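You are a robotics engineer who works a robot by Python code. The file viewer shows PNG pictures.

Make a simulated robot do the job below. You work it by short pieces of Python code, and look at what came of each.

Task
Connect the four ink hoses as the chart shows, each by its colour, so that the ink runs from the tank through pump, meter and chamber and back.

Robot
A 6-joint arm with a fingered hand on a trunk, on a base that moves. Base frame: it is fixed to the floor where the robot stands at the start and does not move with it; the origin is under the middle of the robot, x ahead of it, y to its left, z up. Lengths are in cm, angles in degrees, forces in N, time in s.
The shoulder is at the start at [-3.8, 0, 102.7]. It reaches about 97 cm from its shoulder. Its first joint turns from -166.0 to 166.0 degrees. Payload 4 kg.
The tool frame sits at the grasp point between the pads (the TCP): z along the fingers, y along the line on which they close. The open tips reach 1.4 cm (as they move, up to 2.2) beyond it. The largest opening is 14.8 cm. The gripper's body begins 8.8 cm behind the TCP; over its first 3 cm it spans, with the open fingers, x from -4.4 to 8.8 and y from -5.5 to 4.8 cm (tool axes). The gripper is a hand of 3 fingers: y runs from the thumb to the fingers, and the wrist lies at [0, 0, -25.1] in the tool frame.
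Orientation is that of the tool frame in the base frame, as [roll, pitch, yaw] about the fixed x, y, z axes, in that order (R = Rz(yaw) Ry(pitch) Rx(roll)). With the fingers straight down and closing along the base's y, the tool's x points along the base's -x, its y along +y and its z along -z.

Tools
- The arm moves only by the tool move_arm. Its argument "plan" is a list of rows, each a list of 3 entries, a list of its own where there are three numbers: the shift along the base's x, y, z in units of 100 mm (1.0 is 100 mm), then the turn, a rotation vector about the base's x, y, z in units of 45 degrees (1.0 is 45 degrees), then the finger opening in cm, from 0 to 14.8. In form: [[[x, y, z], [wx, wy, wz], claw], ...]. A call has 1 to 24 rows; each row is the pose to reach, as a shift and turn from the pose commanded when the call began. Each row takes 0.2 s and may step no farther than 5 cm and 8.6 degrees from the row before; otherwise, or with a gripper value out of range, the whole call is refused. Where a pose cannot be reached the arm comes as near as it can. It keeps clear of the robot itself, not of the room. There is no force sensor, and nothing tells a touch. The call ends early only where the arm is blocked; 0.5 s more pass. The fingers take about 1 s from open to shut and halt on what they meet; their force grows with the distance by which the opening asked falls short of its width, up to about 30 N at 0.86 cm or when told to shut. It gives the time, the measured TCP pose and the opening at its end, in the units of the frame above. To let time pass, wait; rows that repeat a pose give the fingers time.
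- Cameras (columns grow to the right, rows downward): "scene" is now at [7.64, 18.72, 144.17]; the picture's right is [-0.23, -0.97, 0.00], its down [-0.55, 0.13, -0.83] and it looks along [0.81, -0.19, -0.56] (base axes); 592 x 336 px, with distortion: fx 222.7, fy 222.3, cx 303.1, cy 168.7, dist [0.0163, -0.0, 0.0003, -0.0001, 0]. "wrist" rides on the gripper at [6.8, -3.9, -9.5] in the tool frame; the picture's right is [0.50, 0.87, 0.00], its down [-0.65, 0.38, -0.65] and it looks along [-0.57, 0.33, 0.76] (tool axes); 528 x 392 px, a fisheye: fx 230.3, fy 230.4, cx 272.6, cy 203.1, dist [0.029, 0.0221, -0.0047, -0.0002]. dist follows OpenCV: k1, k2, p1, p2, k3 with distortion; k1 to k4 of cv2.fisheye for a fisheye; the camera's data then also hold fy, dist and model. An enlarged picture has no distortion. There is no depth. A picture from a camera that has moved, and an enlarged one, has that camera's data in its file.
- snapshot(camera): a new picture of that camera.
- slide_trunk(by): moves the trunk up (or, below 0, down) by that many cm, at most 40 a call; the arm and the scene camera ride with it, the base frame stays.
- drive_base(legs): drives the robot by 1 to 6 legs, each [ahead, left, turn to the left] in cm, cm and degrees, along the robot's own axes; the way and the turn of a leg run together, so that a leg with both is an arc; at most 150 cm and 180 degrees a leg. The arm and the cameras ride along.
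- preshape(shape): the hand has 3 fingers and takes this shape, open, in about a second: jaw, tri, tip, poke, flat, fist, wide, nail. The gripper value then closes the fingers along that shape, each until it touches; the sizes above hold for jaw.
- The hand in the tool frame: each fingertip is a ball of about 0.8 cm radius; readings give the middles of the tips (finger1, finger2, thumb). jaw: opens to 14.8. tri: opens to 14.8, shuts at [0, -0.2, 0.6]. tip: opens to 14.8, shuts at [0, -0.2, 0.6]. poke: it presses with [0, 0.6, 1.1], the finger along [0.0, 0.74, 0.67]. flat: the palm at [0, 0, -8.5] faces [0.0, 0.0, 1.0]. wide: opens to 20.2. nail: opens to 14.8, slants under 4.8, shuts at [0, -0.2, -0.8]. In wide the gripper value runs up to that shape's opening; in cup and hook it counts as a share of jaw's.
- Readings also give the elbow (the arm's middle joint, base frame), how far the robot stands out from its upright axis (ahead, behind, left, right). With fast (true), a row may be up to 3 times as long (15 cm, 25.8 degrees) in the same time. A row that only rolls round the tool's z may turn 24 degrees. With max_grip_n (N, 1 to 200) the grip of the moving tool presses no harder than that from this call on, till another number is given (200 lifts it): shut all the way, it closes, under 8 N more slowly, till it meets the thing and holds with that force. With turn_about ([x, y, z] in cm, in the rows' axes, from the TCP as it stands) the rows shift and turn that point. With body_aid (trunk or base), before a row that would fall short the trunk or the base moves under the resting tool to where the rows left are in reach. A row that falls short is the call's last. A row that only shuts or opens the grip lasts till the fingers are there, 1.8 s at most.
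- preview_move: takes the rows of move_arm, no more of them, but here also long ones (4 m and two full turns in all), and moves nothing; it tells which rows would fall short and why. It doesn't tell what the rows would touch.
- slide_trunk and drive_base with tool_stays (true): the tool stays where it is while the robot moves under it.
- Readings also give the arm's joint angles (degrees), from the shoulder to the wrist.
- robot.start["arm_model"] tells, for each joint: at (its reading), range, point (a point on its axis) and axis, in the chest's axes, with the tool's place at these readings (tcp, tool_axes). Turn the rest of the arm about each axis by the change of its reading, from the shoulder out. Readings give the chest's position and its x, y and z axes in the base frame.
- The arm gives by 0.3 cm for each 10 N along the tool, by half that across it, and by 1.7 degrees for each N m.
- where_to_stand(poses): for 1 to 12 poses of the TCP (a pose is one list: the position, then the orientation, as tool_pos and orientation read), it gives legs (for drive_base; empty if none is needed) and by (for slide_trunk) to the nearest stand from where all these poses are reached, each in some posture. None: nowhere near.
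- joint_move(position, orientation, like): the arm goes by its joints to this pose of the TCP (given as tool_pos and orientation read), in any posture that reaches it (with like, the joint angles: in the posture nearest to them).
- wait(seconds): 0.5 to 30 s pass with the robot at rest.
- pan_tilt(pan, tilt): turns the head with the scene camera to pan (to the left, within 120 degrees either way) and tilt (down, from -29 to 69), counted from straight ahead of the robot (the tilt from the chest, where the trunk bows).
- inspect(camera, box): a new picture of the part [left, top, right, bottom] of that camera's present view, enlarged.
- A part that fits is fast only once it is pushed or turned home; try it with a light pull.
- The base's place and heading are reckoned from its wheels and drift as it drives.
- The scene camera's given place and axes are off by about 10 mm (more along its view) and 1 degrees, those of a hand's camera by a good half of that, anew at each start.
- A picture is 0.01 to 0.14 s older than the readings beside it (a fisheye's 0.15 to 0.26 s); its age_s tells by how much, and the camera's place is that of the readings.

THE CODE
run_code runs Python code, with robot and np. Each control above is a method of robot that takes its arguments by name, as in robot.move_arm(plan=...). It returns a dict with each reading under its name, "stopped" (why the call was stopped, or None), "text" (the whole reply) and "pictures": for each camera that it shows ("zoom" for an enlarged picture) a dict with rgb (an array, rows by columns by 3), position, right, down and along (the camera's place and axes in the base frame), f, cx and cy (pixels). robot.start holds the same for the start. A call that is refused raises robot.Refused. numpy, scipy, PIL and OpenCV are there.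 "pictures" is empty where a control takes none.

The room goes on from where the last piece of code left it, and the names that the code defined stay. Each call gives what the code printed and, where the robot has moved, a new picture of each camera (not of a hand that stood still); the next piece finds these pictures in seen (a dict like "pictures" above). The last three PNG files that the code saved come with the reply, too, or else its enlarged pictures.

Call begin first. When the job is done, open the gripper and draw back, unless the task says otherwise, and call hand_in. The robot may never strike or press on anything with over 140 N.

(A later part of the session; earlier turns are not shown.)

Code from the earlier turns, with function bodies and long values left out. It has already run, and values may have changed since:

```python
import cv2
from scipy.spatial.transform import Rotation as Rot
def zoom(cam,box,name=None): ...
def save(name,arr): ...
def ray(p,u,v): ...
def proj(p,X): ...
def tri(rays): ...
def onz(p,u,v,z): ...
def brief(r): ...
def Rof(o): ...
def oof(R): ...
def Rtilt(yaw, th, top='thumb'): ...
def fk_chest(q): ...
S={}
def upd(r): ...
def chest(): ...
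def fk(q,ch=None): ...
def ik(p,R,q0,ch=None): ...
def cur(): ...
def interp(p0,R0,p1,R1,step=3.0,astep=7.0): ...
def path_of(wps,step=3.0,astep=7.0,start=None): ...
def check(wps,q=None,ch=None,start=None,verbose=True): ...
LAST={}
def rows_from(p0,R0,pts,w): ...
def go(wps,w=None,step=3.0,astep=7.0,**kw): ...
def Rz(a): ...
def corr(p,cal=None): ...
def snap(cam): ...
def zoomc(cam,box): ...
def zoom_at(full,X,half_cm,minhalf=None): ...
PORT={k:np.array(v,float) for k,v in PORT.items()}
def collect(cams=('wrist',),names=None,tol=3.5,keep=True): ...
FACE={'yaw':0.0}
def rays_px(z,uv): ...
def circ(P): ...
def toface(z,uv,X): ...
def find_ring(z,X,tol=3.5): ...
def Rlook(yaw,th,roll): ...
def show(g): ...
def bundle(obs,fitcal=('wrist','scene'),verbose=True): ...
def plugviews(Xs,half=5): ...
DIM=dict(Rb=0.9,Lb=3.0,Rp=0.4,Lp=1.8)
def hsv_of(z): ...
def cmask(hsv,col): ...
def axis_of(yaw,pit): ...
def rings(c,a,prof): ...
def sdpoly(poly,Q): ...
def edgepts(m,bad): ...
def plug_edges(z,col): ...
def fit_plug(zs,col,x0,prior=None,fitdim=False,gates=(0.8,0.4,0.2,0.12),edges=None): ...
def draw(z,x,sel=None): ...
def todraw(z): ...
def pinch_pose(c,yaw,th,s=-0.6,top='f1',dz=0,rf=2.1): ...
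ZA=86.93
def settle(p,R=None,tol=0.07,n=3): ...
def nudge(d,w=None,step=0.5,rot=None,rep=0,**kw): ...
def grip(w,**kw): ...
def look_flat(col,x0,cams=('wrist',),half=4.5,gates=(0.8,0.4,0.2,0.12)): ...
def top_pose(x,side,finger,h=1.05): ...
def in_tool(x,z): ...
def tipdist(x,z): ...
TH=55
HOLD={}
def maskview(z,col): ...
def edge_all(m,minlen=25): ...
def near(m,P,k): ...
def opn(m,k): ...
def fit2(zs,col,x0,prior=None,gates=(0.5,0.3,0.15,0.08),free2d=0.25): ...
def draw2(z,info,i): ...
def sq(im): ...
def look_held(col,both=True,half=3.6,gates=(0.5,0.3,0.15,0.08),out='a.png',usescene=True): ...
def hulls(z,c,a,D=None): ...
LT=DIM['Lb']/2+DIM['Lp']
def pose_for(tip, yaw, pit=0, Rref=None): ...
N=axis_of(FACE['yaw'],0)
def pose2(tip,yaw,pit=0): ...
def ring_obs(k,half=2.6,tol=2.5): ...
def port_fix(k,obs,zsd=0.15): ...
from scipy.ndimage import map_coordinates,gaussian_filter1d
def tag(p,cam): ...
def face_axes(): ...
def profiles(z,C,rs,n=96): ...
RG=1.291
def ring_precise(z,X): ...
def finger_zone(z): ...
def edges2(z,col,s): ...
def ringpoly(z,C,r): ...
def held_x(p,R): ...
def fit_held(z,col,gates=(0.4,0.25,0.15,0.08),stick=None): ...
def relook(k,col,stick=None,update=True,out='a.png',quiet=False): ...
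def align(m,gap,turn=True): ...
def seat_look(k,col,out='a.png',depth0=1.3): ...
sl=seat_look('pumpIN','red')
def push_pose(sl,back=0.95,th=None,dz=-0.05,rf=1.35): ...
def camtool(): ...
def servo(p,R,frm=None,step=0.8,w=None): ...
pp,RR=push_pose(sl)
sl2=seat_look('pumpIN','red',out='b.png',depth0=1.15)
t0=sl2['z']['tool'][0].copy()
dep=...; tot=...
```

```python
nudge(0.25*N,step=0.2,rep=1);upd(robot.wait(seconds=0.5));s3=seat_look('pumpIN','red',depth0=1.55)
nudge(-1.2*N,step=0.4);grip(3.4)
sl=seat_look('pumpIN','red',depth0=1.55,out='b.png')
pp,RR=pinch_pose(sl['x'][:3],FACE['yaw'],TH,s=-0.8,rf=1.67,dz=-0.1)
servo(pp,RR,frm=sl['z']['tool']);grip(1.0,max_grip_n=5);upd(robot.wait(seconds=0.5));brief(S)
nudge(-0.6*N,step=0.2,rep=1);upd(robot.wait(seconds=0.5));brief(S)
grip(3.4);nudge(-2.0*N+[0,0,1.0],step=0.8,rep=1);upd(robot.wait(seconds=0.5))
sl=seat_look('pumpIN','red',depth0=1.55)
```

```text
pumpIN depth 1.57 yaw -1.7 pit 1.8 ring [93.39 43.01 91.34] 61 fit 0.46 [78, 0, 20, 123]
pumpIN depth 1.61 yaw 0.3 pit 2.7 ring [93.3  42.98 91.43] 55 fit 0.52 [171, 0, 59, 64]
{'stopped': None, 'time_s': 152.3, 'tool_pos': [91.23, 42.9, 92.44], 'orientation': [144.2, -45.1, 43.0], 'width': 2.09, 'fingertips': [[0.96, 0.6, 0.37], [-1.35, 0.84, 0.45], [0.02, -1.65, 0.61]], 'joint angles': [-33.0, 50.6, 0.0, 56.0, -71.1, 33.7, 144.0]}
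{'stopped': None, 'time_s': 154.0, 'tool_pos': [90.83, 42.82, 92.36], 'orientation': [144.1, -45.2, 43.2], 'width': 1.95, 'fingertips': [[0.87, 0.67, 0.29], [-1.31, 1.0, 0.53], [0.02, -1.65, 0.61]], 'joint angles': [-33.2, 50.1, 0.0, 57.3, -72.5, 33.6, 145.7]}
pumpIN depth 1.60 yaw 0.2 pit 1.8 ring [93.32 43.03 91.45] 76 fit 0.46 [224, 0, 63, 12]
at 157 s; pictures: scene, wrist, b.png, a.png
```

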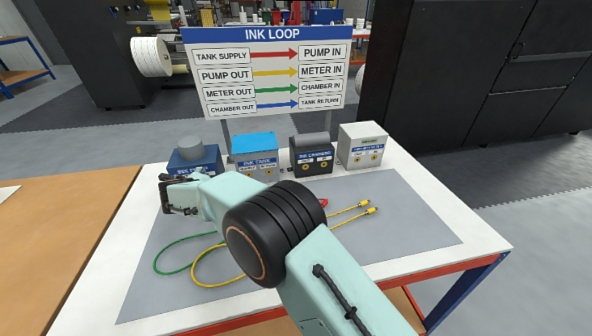

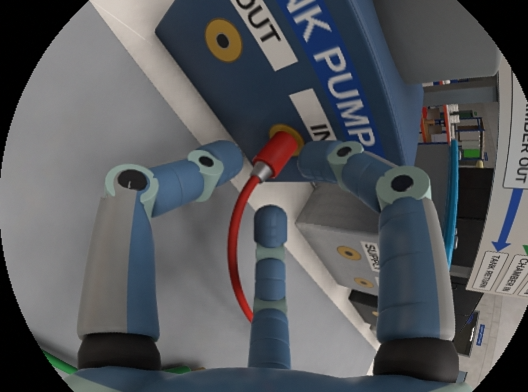

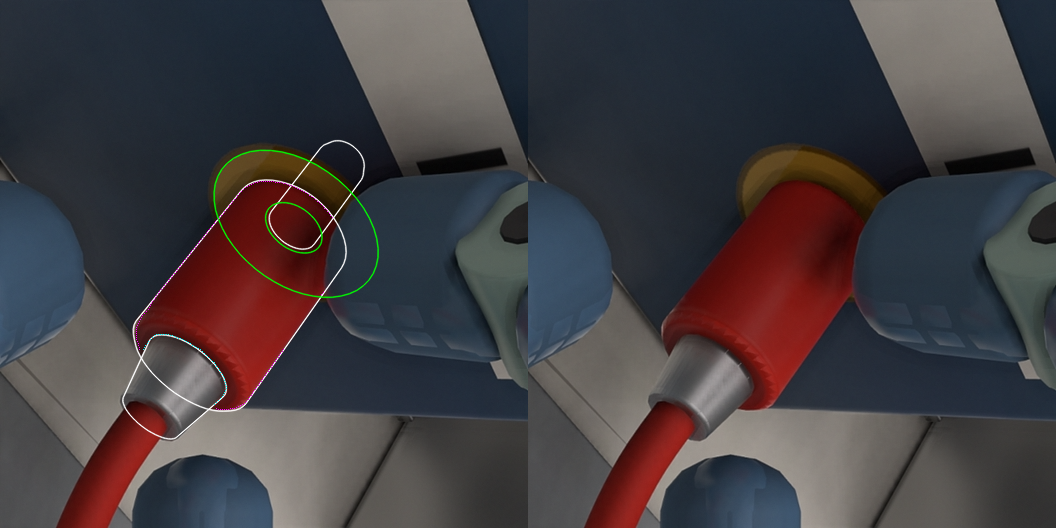

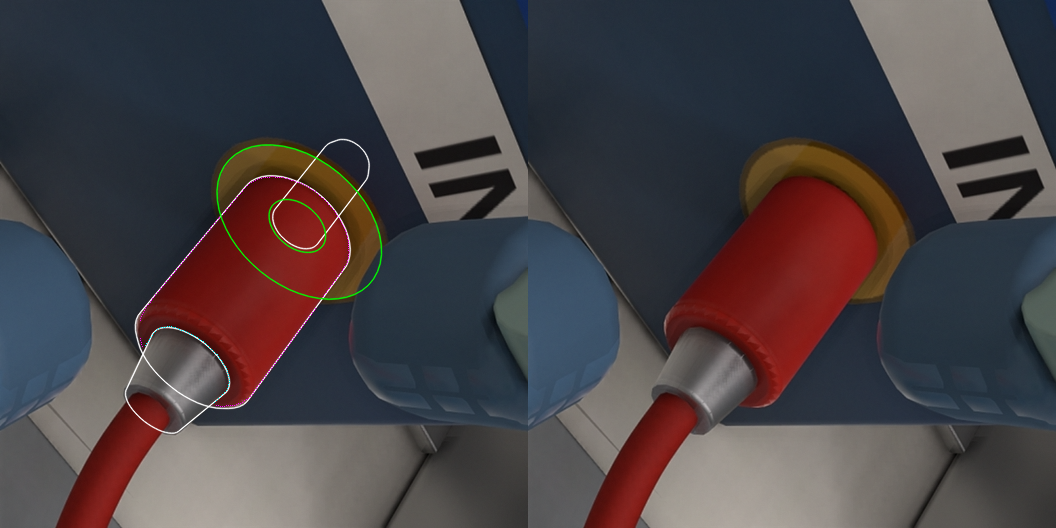

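```python
DONE={'pumpIN':'red'}
def run(wps,w=None,step=3.0,astep=7.0):
    e=check(wps)
    if e[0]<0.1 and e[2]<28 and e[1]>10: return go(wps,w=w,step=step,astep=astep)
    raise RuntimeError('path not good')
p0,R0=cur()
run([(p0+[-3,0,5],R0),([80,38,106],Rtilt(0,25,'f1')),([66,0,112],Rtilt(0,15,'f1')),([58,-18,115],Rtilt(-20,10,'f1'))],w=5)
def survey(pan=-8,tilt=48,box=None,out='a.png'):
    upd(robot.pan_tilt(pan=pan,tilt=tilt));upd(robot.wait(seconds=0.5))
    f=snap('scene');ims=[];global SV;SV=[]
    for y in (40,-6):
        z=zoom_at(f,[74,y,86.5],16.5);SV.append(z);im=z['rgb'].copy()
        for gx in range(50,95,10):
            for gy in range(-40,80,10):
                u,v=proj(z,[gx,gy,86.5])[0];cv2.circle(im,(int(u),int(v)),1,(0,0,0),-1)
                if gx==60 and gy%20==0: cv2.putText(im,'%d,%d'%(gx,gy),(int(u)+2,int(v)+10),0,0.3,(0,0,0))
        ims.append(cv2.resize(im,None,fx=1.6,fy=1.6,interpolation=cv2.INTER_CUBIC))
    save(out,np.vstack(ims));return f
def svpt(u,v,z=None):
    i=int(v>=536);return onz(SV[i],u/1.6,(v-536*i)/1.6,z or ZA)
f=survey()
```

```text
check: maxerr 0.00  min|j5| 35  max dq 15 end [37.  4.  0. 81. 10. 77. 42.]
at 165 s; pictures: scene, wrist, a.png
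```

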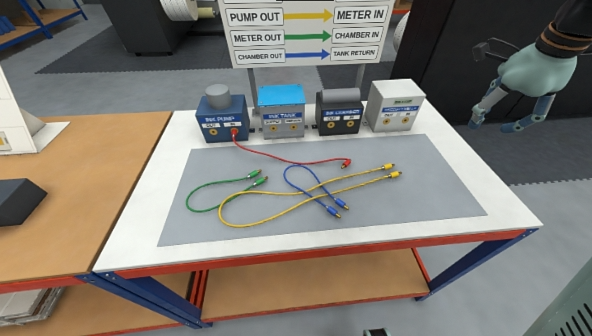

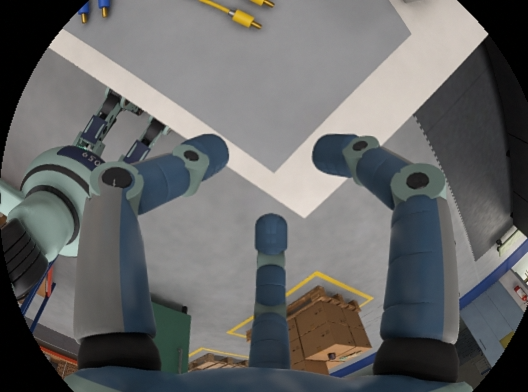

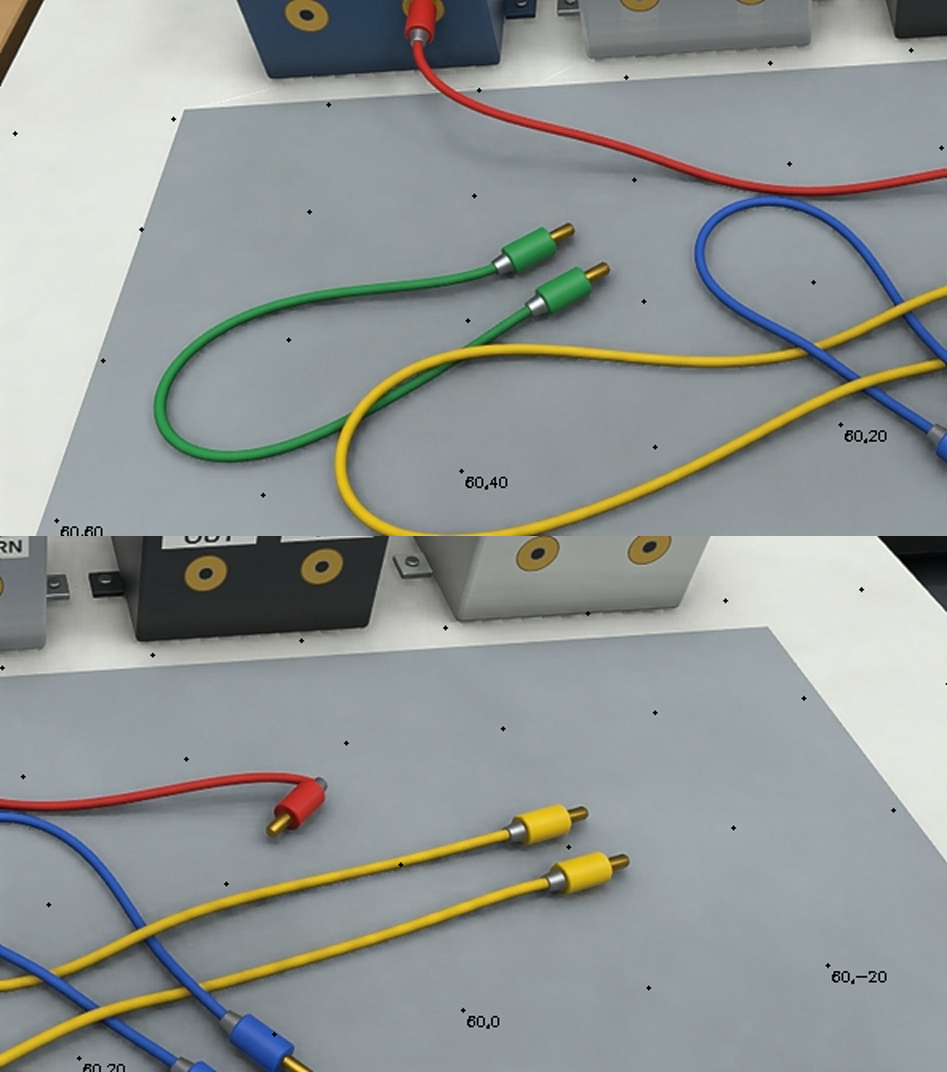

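```python
def xfrom(c,t):
    c=svpt(*c);t=svpt(*t);return np.r_[c,np.degrees(np.arctan2(t[1]-c[1],t[0]-c[0])),0]
def look_flat(col,x0,half=4.5,gates=(0.7,0.4,0.2,0.1),out='a.png'):
    x0=np.array(x0,float);z=zoom_at(snap('wrist'),x0[:3],half)
    # coarse search of place and heading on the mat
    hsv=hsv_of(z);b=cmask(hsv,col);g=cmask(hsv,'gold');fi=cmask(hsv,'finger')&finger_zone(z)
    Sb=cv2.GaussianBlur(np.where(fi,0,np.where(b,1.,-1.)),(0,0),3);Sg=cv2.GaussianBlur(np.where(fi,0,np.where(g,1.,-1.)),(0,0),3)
    So=cv2.GaussianBlur(np.where(fi,0,np.where(b|g,-1.,1.)),(0,0),3)
    body=np.array([(s,l) for s in(-1.1,-.5,0,.5,1.1) for l in(-.65,0,.65)]);pin=np.array([(s,0) for s in(2.0,2.3,2.6,2.8)]*2);out_=np.array([(s,l) for s in(-1,0,1,2.5) for l in(-1.35,1.35)]+[(2.6,.85),(2.6,-.85),(3.6,0),(-2.6,.8),(-2.6,-.8)])
    best=(-1e9,x0)
    for dy in range(-24,25,4):
        a=axis_of(x0[3]+dy,0);l=np.array([-a[1],a[0],0]);G=np.array([(i,j,0) for i in np.arange(-1.4,1.41,0.2) for j in np.arange(-1.4,1.41,0.2)])+[x0[0],x0[1],ZA];sc=0
        for P,M in((body,Sb),(pin,Sg),(out_,So)):
            uv=proj(z,(G[:,None,:]+P[:,0,None]*a+P[:,1,None]*l).reshape(-1,3));sc=sc+map_coordinates(M,[uv[:,1],uv[:,0]],order=1).reshape(len(G),-1).sum(1)
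        i=np.argmax(sc-0.3*np.linalg.norm(G-x0[:3],axis=1))
        if sc[i]-0.02*abs(dy)>best[0]: best=(sc[i]-0.02*abs(dy),np.r_[G[i],x0[3]+dy,0])
    x,info=fit2([z],col,best[1],prior=lambda x:[(x[2]-ZA)/0.07,x[4]/3],gates=gates[1:])
    print('plug',col,x,'rms %.2f'%info['rms'],info['n'],'score %.0f'%best[0])
    save(out,draw2(z,info,0));LAST['flat']=z
    return x
Y1=xfrom((546,822),(586,812));Y2=xfrom((587,872),(628,859));R2=xfrom((300,805),(270,834))
G1=xfrom((530,249),(572,228));G2=xfrom((564,291),(607,267))
print(Y1,Y2,R2,G1,G2,sep='\n')
pp,RR=top_pose(Y1,1,'f1')
run([(pp+[0,0,12],RR),(pp+[0,0,5],RR)],w=3.9);upd(robot.wait(seconds=0.5))
Y1=look_flat('yellow',Y1)
```

```text
[ 71.65  -9.17  86.93 -80.7    0.  ]
[ 67.7   -9.9   86.93 -77.59   0.  ]
[ 74.97   4.47  86.93 130.45   0.  ]
[ 74.62  36.47  86.93 -61.76   0.  ]
[ 71.07  34.51  86.93 -59.72   0.  ]
check: maxerr 0.00  min|j5| 65  max dq 4 end [18. 30.  0. 75.  4. 65. 31.]
plug yellow [ 71.66  -8.73  86.92 -78.78  -0.45] rms 0.50 [[163, 59, 36, 0]] score 35
at 168 s; pictures: scene, wrist, a.png
```

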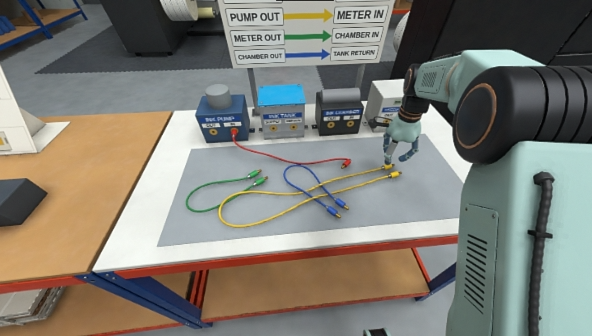

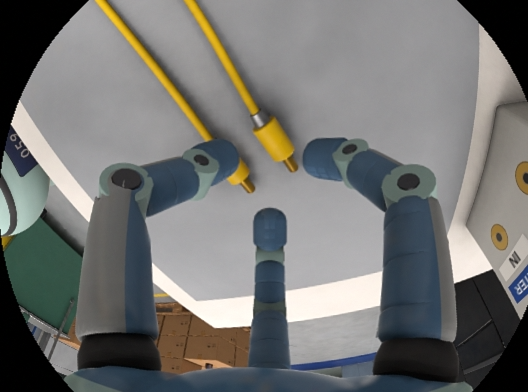

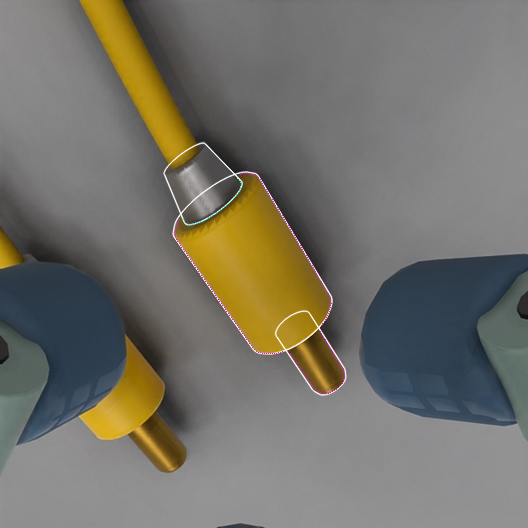

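```python
def top_grab(col,x,side,finger,w=3.7,force=10):
    pp,RR=top_pose(x,side,finger,h=0.88)
    servo(pp+[0,0,2.2],RR,frm=LAST['flat']['tool'],step=1.2,w=w)
    nudge([0,0,-2.2],step=0.7,rep=1);print('target',pp,'at',camtool()[0],S['tool_pos'])
    grip(0,max_grip_n=force);p,R=camtool();HOLD['c']=R.T@(x[:3]-p);HOLD['a']=R.T@axis_of(x[3],0)
    nudge([0,0,3],step=0.8,rep=1);upd(robot.wait(seconds=0.5));brief(S)
    return held_top(col)
def held_top(col,out='a.png'):
    full=snap('wrist');x0=held_x(*full['tool']);z=zoom_at(full,x0[:3],4)
    x,info=fit2([z],col,x0,lambda x:list((x[:3]-x0[:3])/0.25)+list((x[3:5]-x0[3:5])/10),gates=(0.5,0.3,0.15,0.1))
    HOLD['c'],HOLD['a']=in_tool(x,z);print('held',x,'rms %.2f'%info['rms'],info['n']);tipdist(x,z);save(out,draw2(z,info,0));return x
x=top_grab('yellow',Y1,1,'f1')
```

```text
target [71.22 -8.82 87.49] at [71.26 -8.92 87.77] [71.1, -8.97, 87.72]
{'stopped': None, 'time_s': 173.2, 'tool_pos': [71.14, -8.96, 90.54], 'orientation': [-179.8, -0.1, 41.2], 'width': 2.05, 'fingertips': [[1.83, 0.9, 0.57], [-1.39, 0.69, 0.49], [-0.05, -1.44, 0.34]], 'joint angles': [17.6, 30.8, 0.0, 76.6, 4.0, 62.4, 29.7]}
held [ 71.86  -8.42  89.76 -86.19   1.03] rms 0.71 [[83, 46, 43, 100]]
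  f1 axial 0.10 radial 1.48  f2 axial 1.88 radial 1.28  th axial -0.62 radial 1.55 | plug in tool [ 0.73 -0.05  0.85] [-0.61  0.79 -0.02]
at 173 s; pictures: scene, wrist, a.png
```

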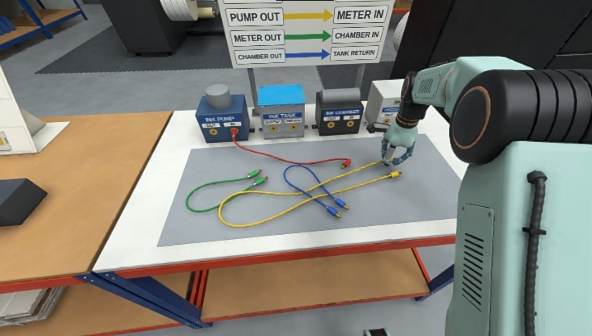

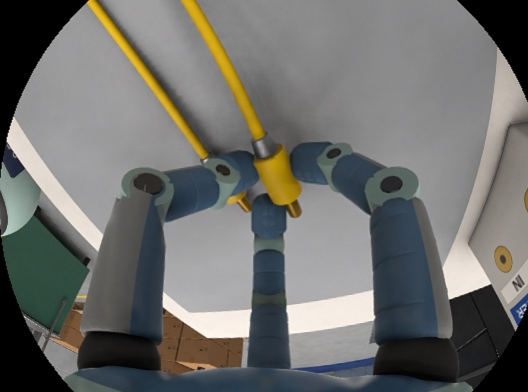

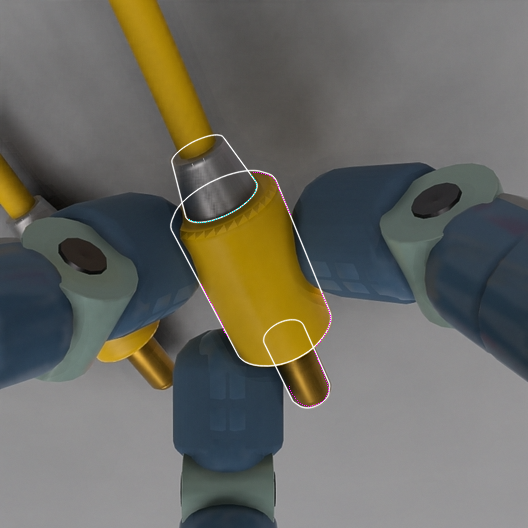

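```python
def carry_pose(c,yaw):
    R=cur()[1];a=R@HOLD['a'];y0=np.degrees(np.arctan2(a[1],a[0]));R=Rz(yaw-y0)@R
    return np.array(c,float)-R@HOLD['c'],R
def put_down(w=3.9,up=8):
    p,R=camtool();c=p+R@HOLD['c'];dz=ZA+0.05-c[2]
    nudge([0,0,dz],step=0.8,rep=1);p,R=camtool();x=held_x(p,R);x[2]=ZA;x[4]=0
    grip(w);nudge([0,0,up],step=1.5,rep=1);return x
run([carry_pose([68,-20,91],-86),carry_pose([66,-33,91],-70),carry_pose([75,-27,90],-5)],step=1.5,astep=6)
upd(robot.wait(seconds=0.5));held_top('yellow','b.png');Y1=put_down();upd(robot.wait(seconds=0.5));Y1=look_flat('yellow',Y1)
```

```text
check: maxerr 0.02  min|j5| 63  max dq 13 end [ 31.  64.   0.  12.   5.  94. -63.]
held [ 75.16 -26.96  90.13  -6.19   2.01] rms 0.75 [[76, 42, 43, 108]]
  f1 axial 0.16 radial 1.46  f2 axial 1.87 radial 1.20  th axial -0.77 radial 1.52 | plug in tool [ 0.67 -0.05  0.89] [-0.62  0.78 -0.04]
plug yellow [ 75.07 -27.4   86.94 -19.98   0.46] rms 0.49 [[177, 60, 43, 0]] score 36
at 185 s; pictures: scene, wrist, b.png, a.png
```

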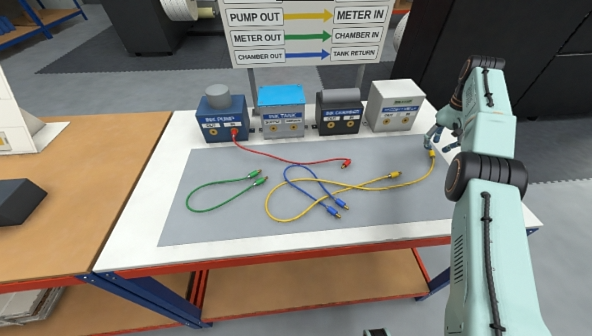

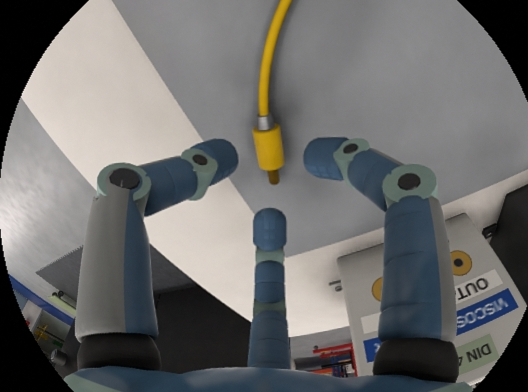

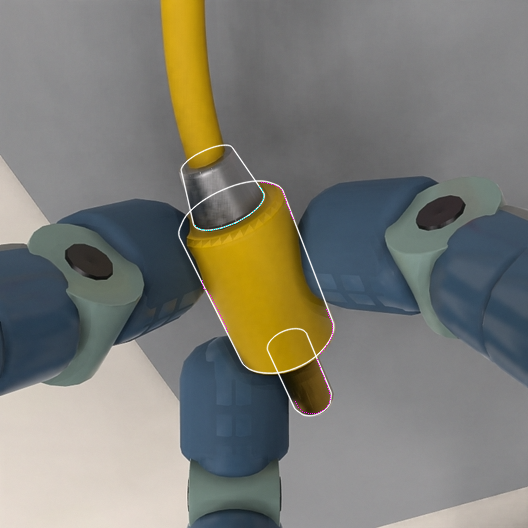

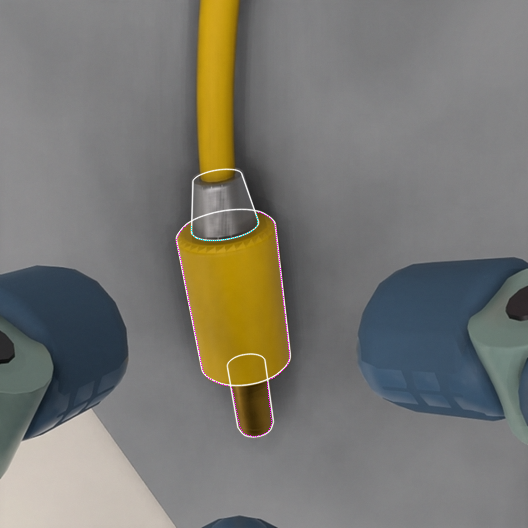

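```python
def pinch_hover(x):
    pp,RR=pinch_pose([x[0],x[1],ZA],x[3],TH,s=-0.45,rf=1.67,dz=-0.1)
    return pp-3.0*RR[:,2]+[0,0,1.0],RR
def pinch_grab(col,x,force=13):
    pp,RR=pinch_pose([x[0],x[1],ZA],x[3],TH,s=-0.45,rf=1.67,dz=-0.12)
    servo(pp+[0,0,1.6],RR,frm=LAST['flat']['tool'],step=1.0,w=3.2)
    nudge([0,0,-1.3],step=0.5,rep=1);upd(robot.wait(seconds=0.5))
    x=look_flat(col,x,out='b.png');pp,RR=pinch_pose([x[0],x[1],ZA],x[3],TH,s=-0.45,rf=1.67,dz=-0.12)
    d=pp-LAST['flat']['tool'][0];print('left to go',d)
    if np.linalg.norm(d[:2])>0.6 or d[2]<-0.9: raise RuntimeError('plug not where expected')
    nudge([d[0],d[1],0],rep=1);nudge([0,0,max(d[2],-0.5)],w=2.6,rep=1)
    grip(1.0,max_grip_n=force);p,R=camtool();HOLD['c']=R.T@(np.r_[x[:2],ZA]-p);HOLD['a']=R.T@axis_of(x[3],0)
    nudge([0,0,4.5],step=0.8,rep=1);upd(robot.wait(seconds=0.5));brief(S)
    return held(col)
def held(col,out='a.png'):
    full=snap('wrist');x0=held_x(*full['tool']);z=zoom_at(full,x0[:3]+0.8*axis_of(*x0[3:]),3.6)
    x,info=fit_held(z,col,gates=(0.5,0.3,0.15,0.08))
    HOLD['c'],HOLD['a']=in_tool(x,z);print('held',x,'rms %.2f'%info['rms'],info['n']);tipdist(x,z);save(out,np.hstack([draw2(z,info,0),z['rgb']]));return x
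ph,RR=pinch_hover(Y1)
run([(ph+[0,0,4],RR),(ph,RR)],w=3.6);upd(robot.wait(seconds=0.5));Y1=look_flat('yellow',Y1,out='c.png')
x=pinch_grab('yellow',Y1)
```

```text
check: maxerr 16.37  min|j5| 84  max dq 9 end [39. 71.  0.  2. 26. 84. 36.]
Traceback (most recent call last):
  File "code45", line 21, in <module>
    run([(ph+[0,0,4],RR),(ph,RR)],w=3.6);upd(robot.wait(seconds=0.5));Y1=look_flat('yellow',Y1,out='c.png')
    ~~~^^^^^^^^^^^^^^^^^^^^^^^^^^^^^^^^^
  File "code41", line 6, in run
    raise RuntimeError('path not good')
RuntimeError: path not good
at 185 s; pictures: none, as the robot has not moved
```

```python
brief(S);p0,R0=cur();print(ph,oof(RR))
run([(p0+[-7,5,0],R0),(ph+[-2,2,4],RR),(ph,RR)],w=3.6);upd(robot.wait(seconds=0.5));Y1=look_flat('yellow',Y1,out='c.png')
x=pinch_grab('yellow',Y1)
```

```text
{'stopped': None, 'time_s': 185.4, 'tool_pos': [75.23, -27.34, 91.76], 'orientation': [-179.7, -0.3, 122.3], 'width': 4.07, 'fingertips': [[2.4, 1.47, 0.65], [-2.37, 1.24, 0.48], [0.02, -2.81, 0.71]], 'joint angles': [31.5, 64.3, 0.0, 10.9, 5.6, 95.8, -62.8]}
[ 72.34 -26.41  90.57] [144.4703551333173, -45.18664540167447, 25.20743181207093]
check: maxerr 0.00  min|j5| 24  max dq 33 end [ 36.  27.   0. 109. 140.  26. -86.]
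Traceback (most recent call last):
  File "code46", line 3, in <module>
    run([(p0+[-7,5,0],R0),(ph+[-2,2,4],RR),(ph,RR)],w=3.6);upd(robot.wait(seconds=0.5));Y1=look_flat('yellow',Y1,out='c.png')
    ~~~^^^^^^^^^^^^^^^^^^^^^^^^^^^^^^^^^^^^^^^^^^^^^^^^^^^
  File "code41", line 6, in run
    raise RuntimeError('path not good')
RuntimeError: path not good
at 185 s; pictures: none, as the robot has not moved
```

```python
def check(wps,q=None,ch=None,start=None,verbose=True):
    q=np.array(S['joint angles'] if q is None else q);qs=[q];es=[]
    for p,R in path_of(wps,start=start):
        q,e=ik(p,R,q,ch);qs.append(q);es.append(e)
    qs=np.array(qs);D=np.abs(np.diff(qs,axis=0)).max(0)
    if verbose: print('check: maxerr %.2f  min|j5| %.0f min elbow %.0f'%(max(es),np.abs(qs[:,5]).min(),qs[:,3].min()),'dq',D.round(0),'j4 max %.0f j6 max %.0f'%(np.abs(qs[:,4]).max(),np.abs(qs[:,6]).max()),'end',q.round(0))
    return max(es),np.abs(qs[:,5]).min(),D[[0,4,5,6]].max(),q
wps=[(p0+[-7,5,0],R0),(ph+[-2,2,4],RR),(ph,RR)]
e=check(wps);print(robot.preview_move(plan=rows_from(p0,R0,wps,3.6))['text'])
if e[0]<0.1 and e[2]<35:
    go(wps,w=3.6,step=2,astep=4.5);upd(robot.wait(seconds=0.5));brief(S);Y1=look_flat('yellow',Y1,out='c.png')
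```

```text
check: maxerr 0.00  min|j5| 24 min elbow 11 dq [ 1. 16.  0. 33. 14. 16.  7.] j4 max 140 j6 max 86 end [ 36.  27.   0. 109. 140.  26. -86.]
every row is in reach
fingertips at the last pose, as now bent (base frame): [[74.2, -27.3, 92.4], [71.1, -28.6, 89.0], [72.8, -24.2, 88.9]]
{'stopped': None, 'time_s': 193.9, 'tool_pos': [72.31, -26.43, 90.56], 'orientation': [144.6, -44.9, 25.1], 'width': 3.61, 'fingertips': [[2.29, 1.27, 0.57], [-2.31, 1.25, 0.61], [-0.03, -2.62, 0.58]], 'joint angles': [35.7, 26.8, 0.0, 109.3, 140.2, 25.3, -86.9]}
plug yellow [ 75.38 -27.27  86.93 -20.05   0.29] rms 0.59 [[126, 49, 31, 19]] score 35
at 194 s; pictures: scene, wrist, c.png
```

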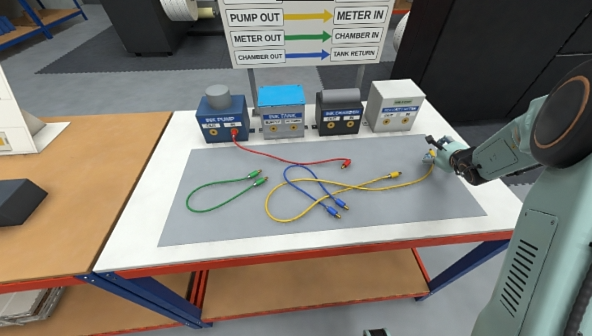

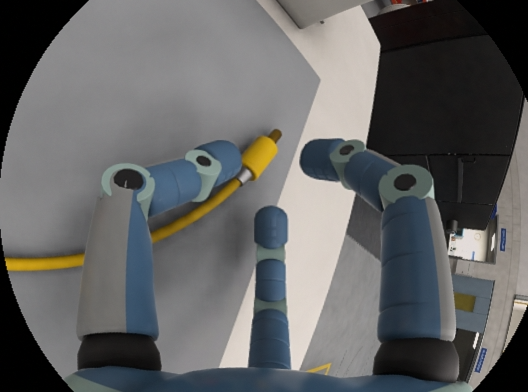

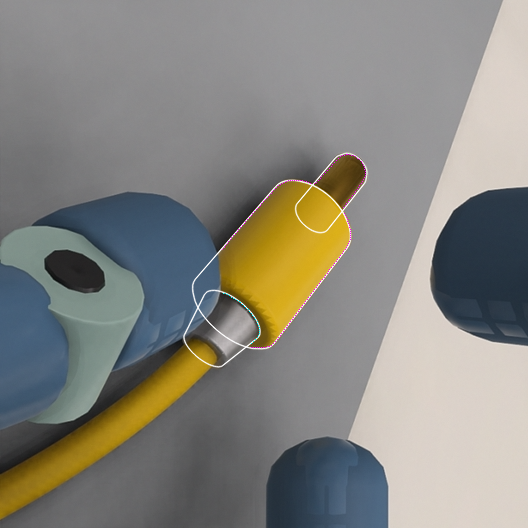

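```python
x=pinch_grab('yellow',Y1)
```

```text
plug yellow [ 75.3  -27.23  86.99 -20.     0.26] rms 0.70 [[123, 52, 39, 32]] score 34
left to go [-0.09  0.02 -0.53]
{'stopped': None, 'time_s': 201.4, 'tool_pos': [74.76, -27.34, 92.08], 'orientation': [144.4, -44.9, 25.1], 'width': 2.13, 'fingertips': [[0.66, 0.37, 0.21], [-1.38, 0.84, 0.51], [-0.01, -1.78, 0.52]], 'joint angles': [35.1, 27.7, 0.0, 103.7, 133.9, 21.5, -79.5]}
held [ 75.3  -27.3   90.87 -20.66  -3.87] rms 0.74 [[46, 53, 56, 138]]
  f1 axial -0.15 radial 1.69  f2 axial -0.68 radial 1.53  th axial -0.76 radial 1.45 | plug in tool [-0.48 -0.38  1.22] [0.45 0.27 0.85]
at 201 s; pictures: scene, wrist, b.png, a.png
```

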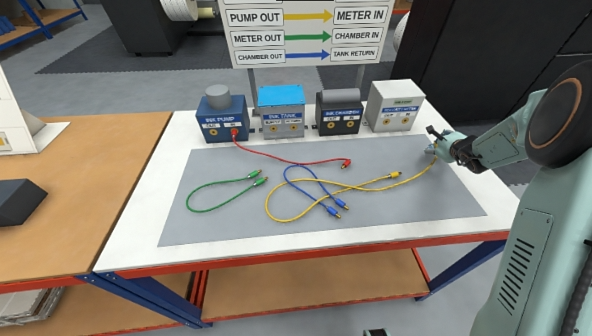

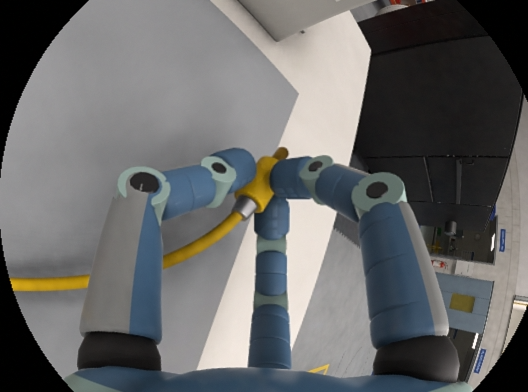

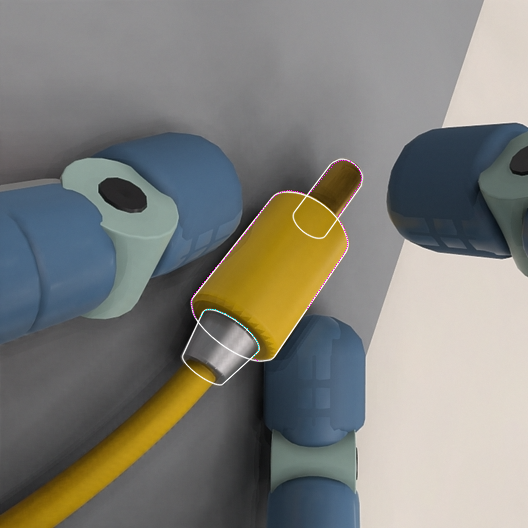

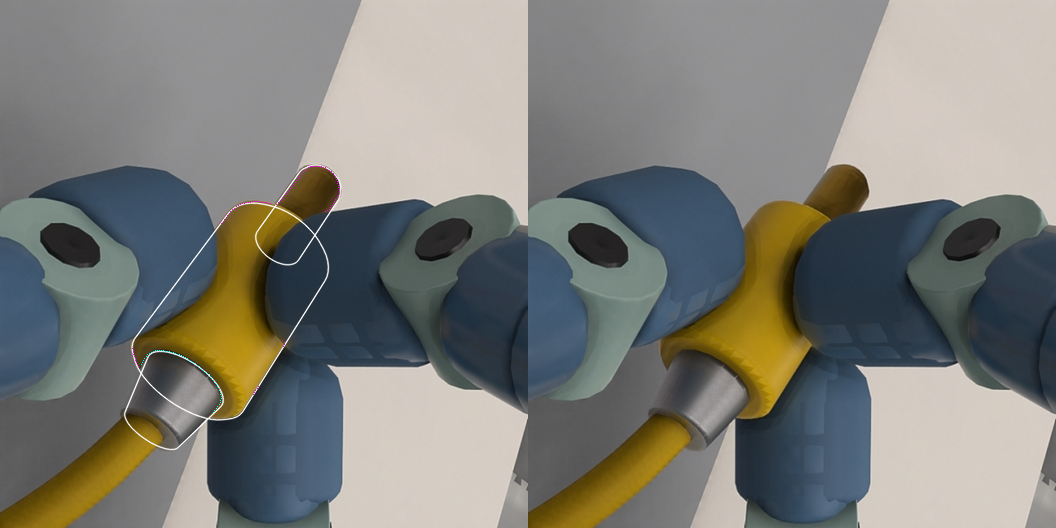

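```python
k='mIN';col='yellow'
wps=[pose2(PORT[k]-4.2*N+[0,0,0.3],FACE['yaw'])]
check(wps+[pose2(PORT[k]+1.6*N,FACE['yaw'])])
run(wps,step=1.5,astep=4);upd(robot.wait(seconds=0.5))
m=relook(k,col,out='b.png');PORT[k]=m['C'].copy();align(m,2.2);m=relook(k,col)
```

```text
check: maxerr 0.00  min|j5| 22 min elbow 76 dq [1. 4. 0. 7. 7. 3. 7.] j4 max 134 j6 max 80 end [ 30.  42.   0.  76.  99.  27. -51.]
check: maxerr 0.00  min|j5| 22 min elbow 90 dq [1. 2. 0. 4. 7. 3. 5.] j4 max 134 j6 max 80 end [ 33.  35.   0.  90. 109.  31. -64.]
gap 4.29 left -0.08 up -0.13 | yaw -0.5 pit 2.3 | ring [ 90.67 -23.    91.44] 144 | fit 0.75 [63, 47, 53, 126] in tool [-0.57 -0.38  1.31] tool [ 82.64 -22.62  92.72]
gap 2.10 left 0.13 up -0.10 | yaw 0.4 pit 0.7 | ring [ 90.68 -22.99  91.45] 144 | fit 0.82 [58, 48, 56, 128] in tool [-0.55 -0.34  1.3 ] tool [ 84.85 -22.94  92.76]
at 206 s; pictures: scene, wrist, b.png, a.png
```

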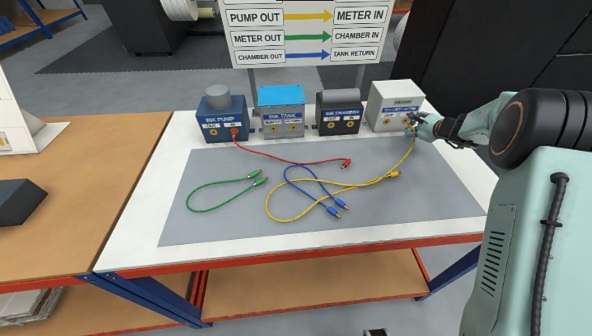

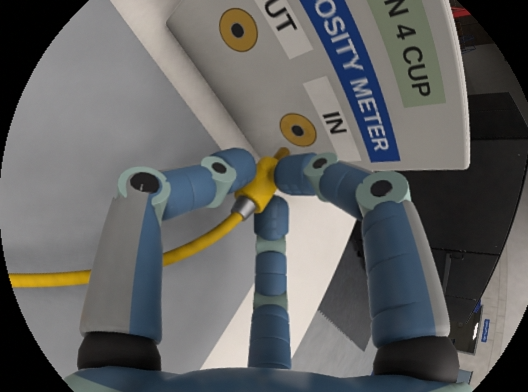

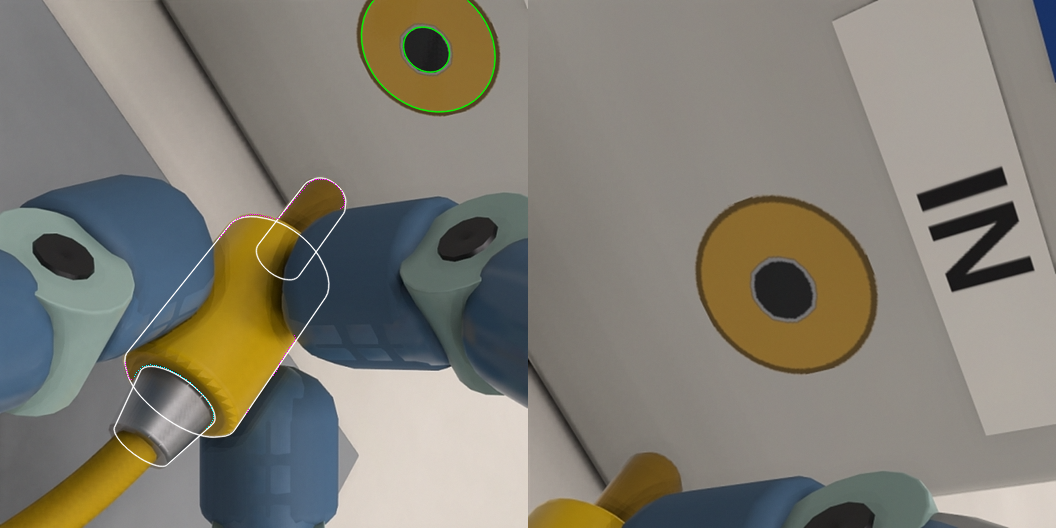

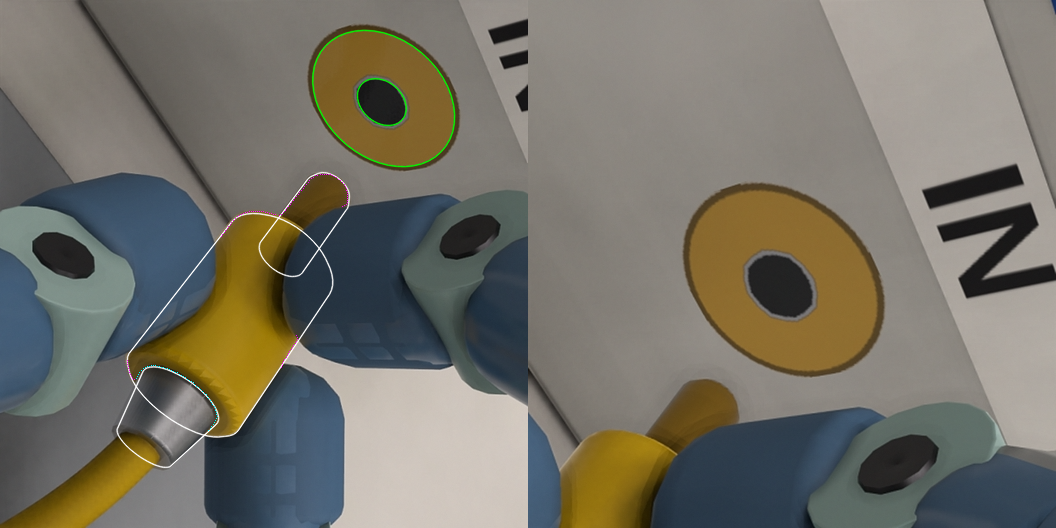

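```python
def start_in(k,col,m):
    align(m,0.9);m=relook(k,col,stick=0.08,out='b.png')
    for i in range(3):
        align(m,0.3,turn=False);m=relook(k,col,stick=0.05,out='c.png',update=False)
        n,e1,e2=face_axes()
        if np.hypot(m['d']@e1,m['d']@e2)<0.09: break
    nudge(m['d']+0.4*N,step=0.2,rep=1);upd(robot.wait(seconds=0.5));m=relook(k,col,stick=0.1,update=False);brief(S)
    return m
m=start_in(k,col,m)
```

```text
gap 0.91 left -0.07 up -0.03 | yaw 0.7 pit 1.1 | ring [ 90.62 -22.97  91.35] 97 | fit 0.81 [57, 14, 55, 125] in tool [-0.52 -0.34  1.28] tool [ 86.   -22.79  92.56]
gap 0.33 left 0.02 up -0.03 | yaw 1.0 pit 1.3 | ring [ 90.77 -22.99  91.46] 90 | fit 0.80 [53, 4, 54, 138] in tool [-0.52 -0.34  1.28] tool [ 86.73 -22.95  92.64]
gap -0.27 left -0.07 up -0.01 | yaw 1.1 pit 0.8 | ring [ 90.79 -22.96  91.43] 77 | fit 0.78 [51, 0, 55, 130] in tool [-0.53 -0.35  1.28] tool [ 87.35 -22.86  92.63]
{'stopped': None, 'time_s': 210.6, 'tool_pos': [87.33, -22.92, 92.57], 'orientation': [142.9, -46.5, 44.7], 'width': 2.2, 'fingertips': [[0.92, 0.45, 0.18], [-1.42, 0.95, 0.53], [-0.02, -1.68, 0.55]], 'joint angles': [30.8, 40.2, 0.0, 77.9, 94.9, 27.2, -47.3]}
at 211 s; pictures: scene, wrist, b.png, c.png, a.png
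```

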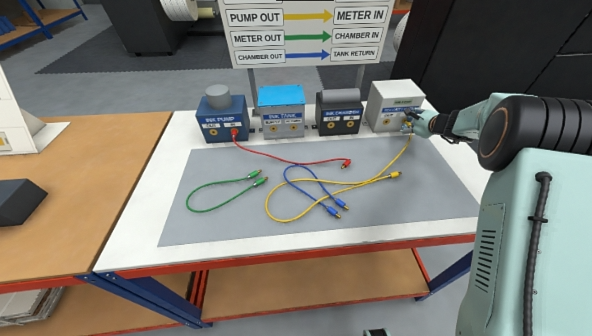

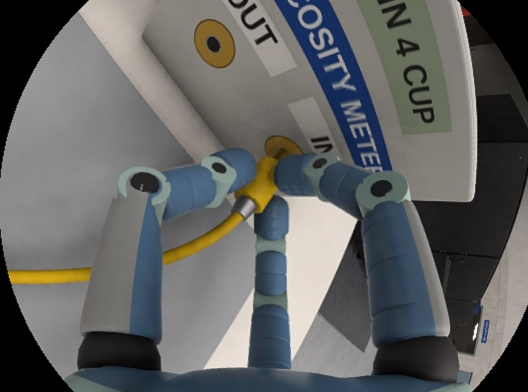

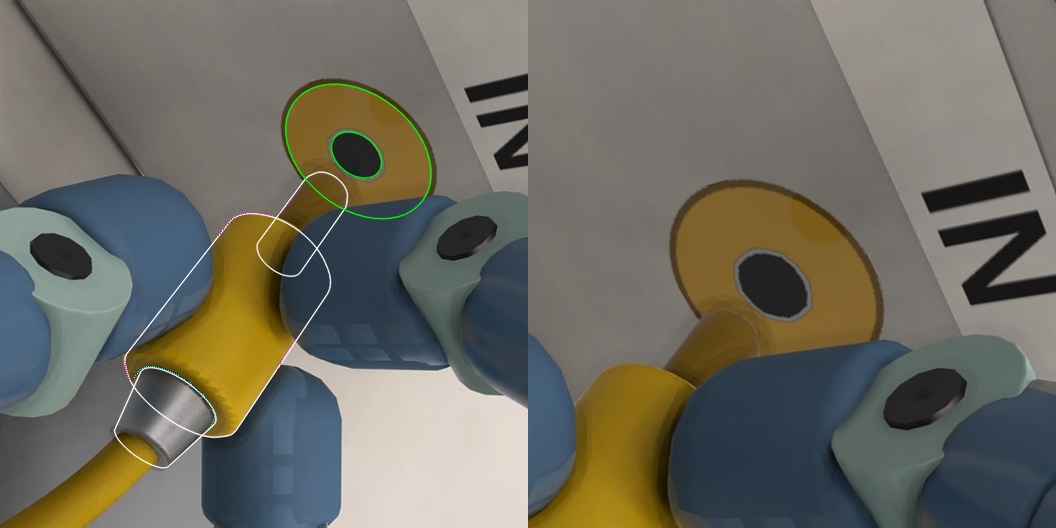

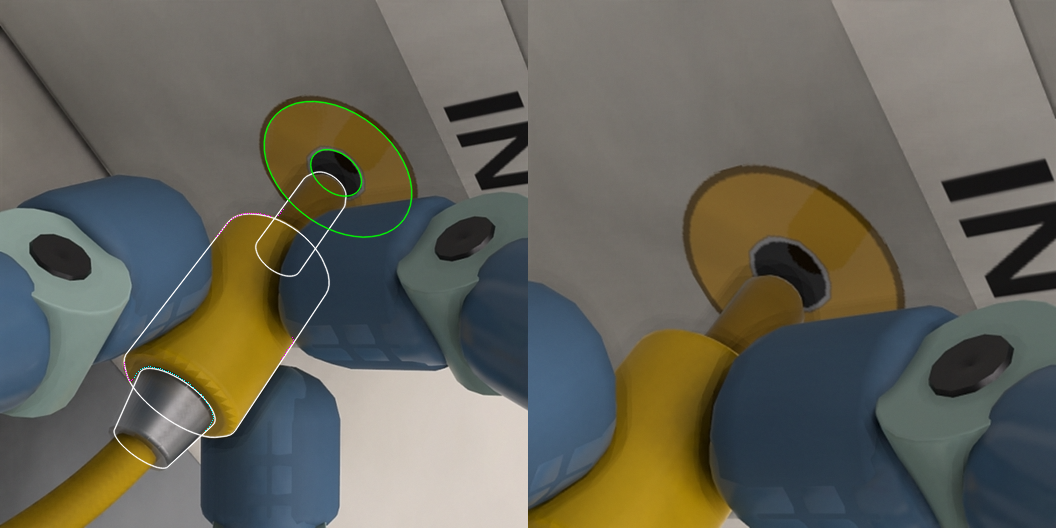

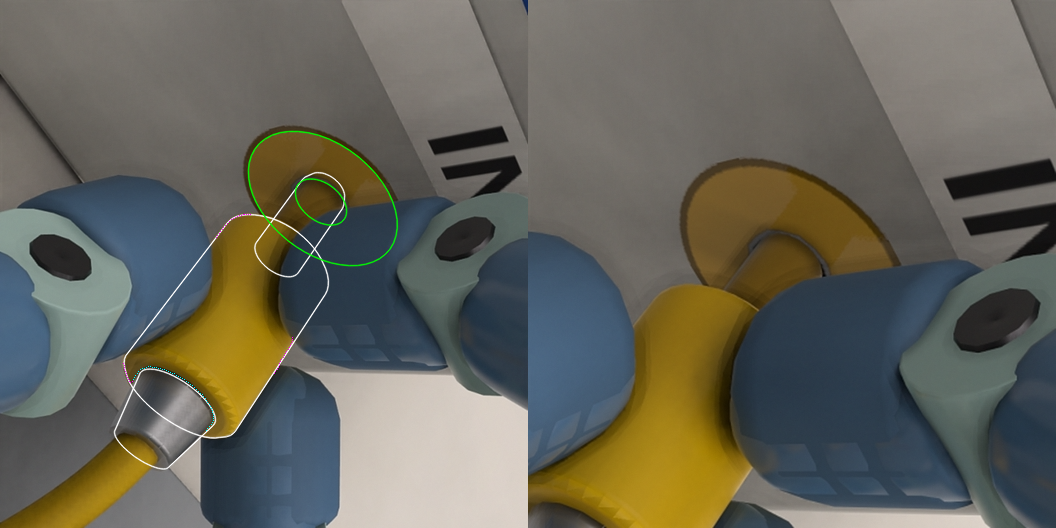

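```python
def push_in(k,col):
    nudge(0.7*N,step=0.2,rep=1);upd(robot.wait(seconds=0.5));m=relook(k,col,stick=0.2,update=False,out='b.png')
    if m['gap']>-0.5: raise RuntimeError('not going in')
    nudge(0.65*N,step=0.2,rep=1);upd(robot.wait(seconds=0.5));m=relook(k,col,stick=0.2,update=False,out='b.png')
    if m['gap']>-0.85: raise RuntimeError('not deep enough')
    nudge(-0.35*N,rep=1);grip(3.2);nudge(-1.4*N,step=0.5,rep=1);upd(robot.wait(seconds=0.5))
    return seat_look(k,col,out='c.png',depth0=-m['gap'])
def behind(k,col,sl):
    pp,RR=push_pose(sl);servo(pp,RR,frm=sl['z']['tool'],w=3.0);upd(robot.wait(seconds=0.5))
    s=seat_look(k,col,depth0=sl['dep']);pp,RR=push_pose(s);d=pp-s['z']['tool'][0];print('rest',d)
    nudge(d,rep=0);nudge([0,0,0],w=1.2,rep=2,max_grip_n=25);upd(robot.wait(seconds=0.5))
    s=seat_look(k,col,depth0=sl['dep']);tipdist(s['x'],s['z']);return s
sl=push_in(k,col);s=behind(k,col,sl)
```

```text
gap -0.69 left 0.02 up 0.02 | yaw -0.4 pit -0.7 | ring [ 90.74 -22.97  91.44] 67 | fit 1.02 [17, 0, 57, 154] in tool [-0.63 -0.32  1.16] tool [ 87.87 -22.83  92.68]
gap -1.09 left 0.14 up 0.05 | yaw -0.1 pit -0.3 | ring [ 90.72 -23.    91.3 ] 60 | fit 0.90 [14, 0, 56, 151] in tool [-0.67 -0.33  1.15] tool [ 88.28 -23.01  92.52]
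mIN depth 1.07 yaw 0.9 pit 1.9 ring [ 90.7  -23.09  91.36] 67 fit 0.56 [165, 20, 60, 0]
mIN depth 1.08 yaw 1.5 pit 2.3 ring [ 90.7  -22.94  91.46] 65 fit 0.72 [148, 29, 61, 31]
rest [ 0.02 -0.04 -0.01]
mIN depth 1.09 yaw 0.1 pit 4.2 ring [ 90.58 -23.    91.33] 78 fit 0.81 [55, 20, 35, 111]
  f1 axial -1.34 radial 1.75  f2 axial -2.34 radial 1.21  th axial -2.48 radial 1.12 | plug in tool [0.55 0.23 2.6 ] [0.55 0.32 0.78]
at 222 s; pictures: scene, wrist, b.png, c.png, a.png
```

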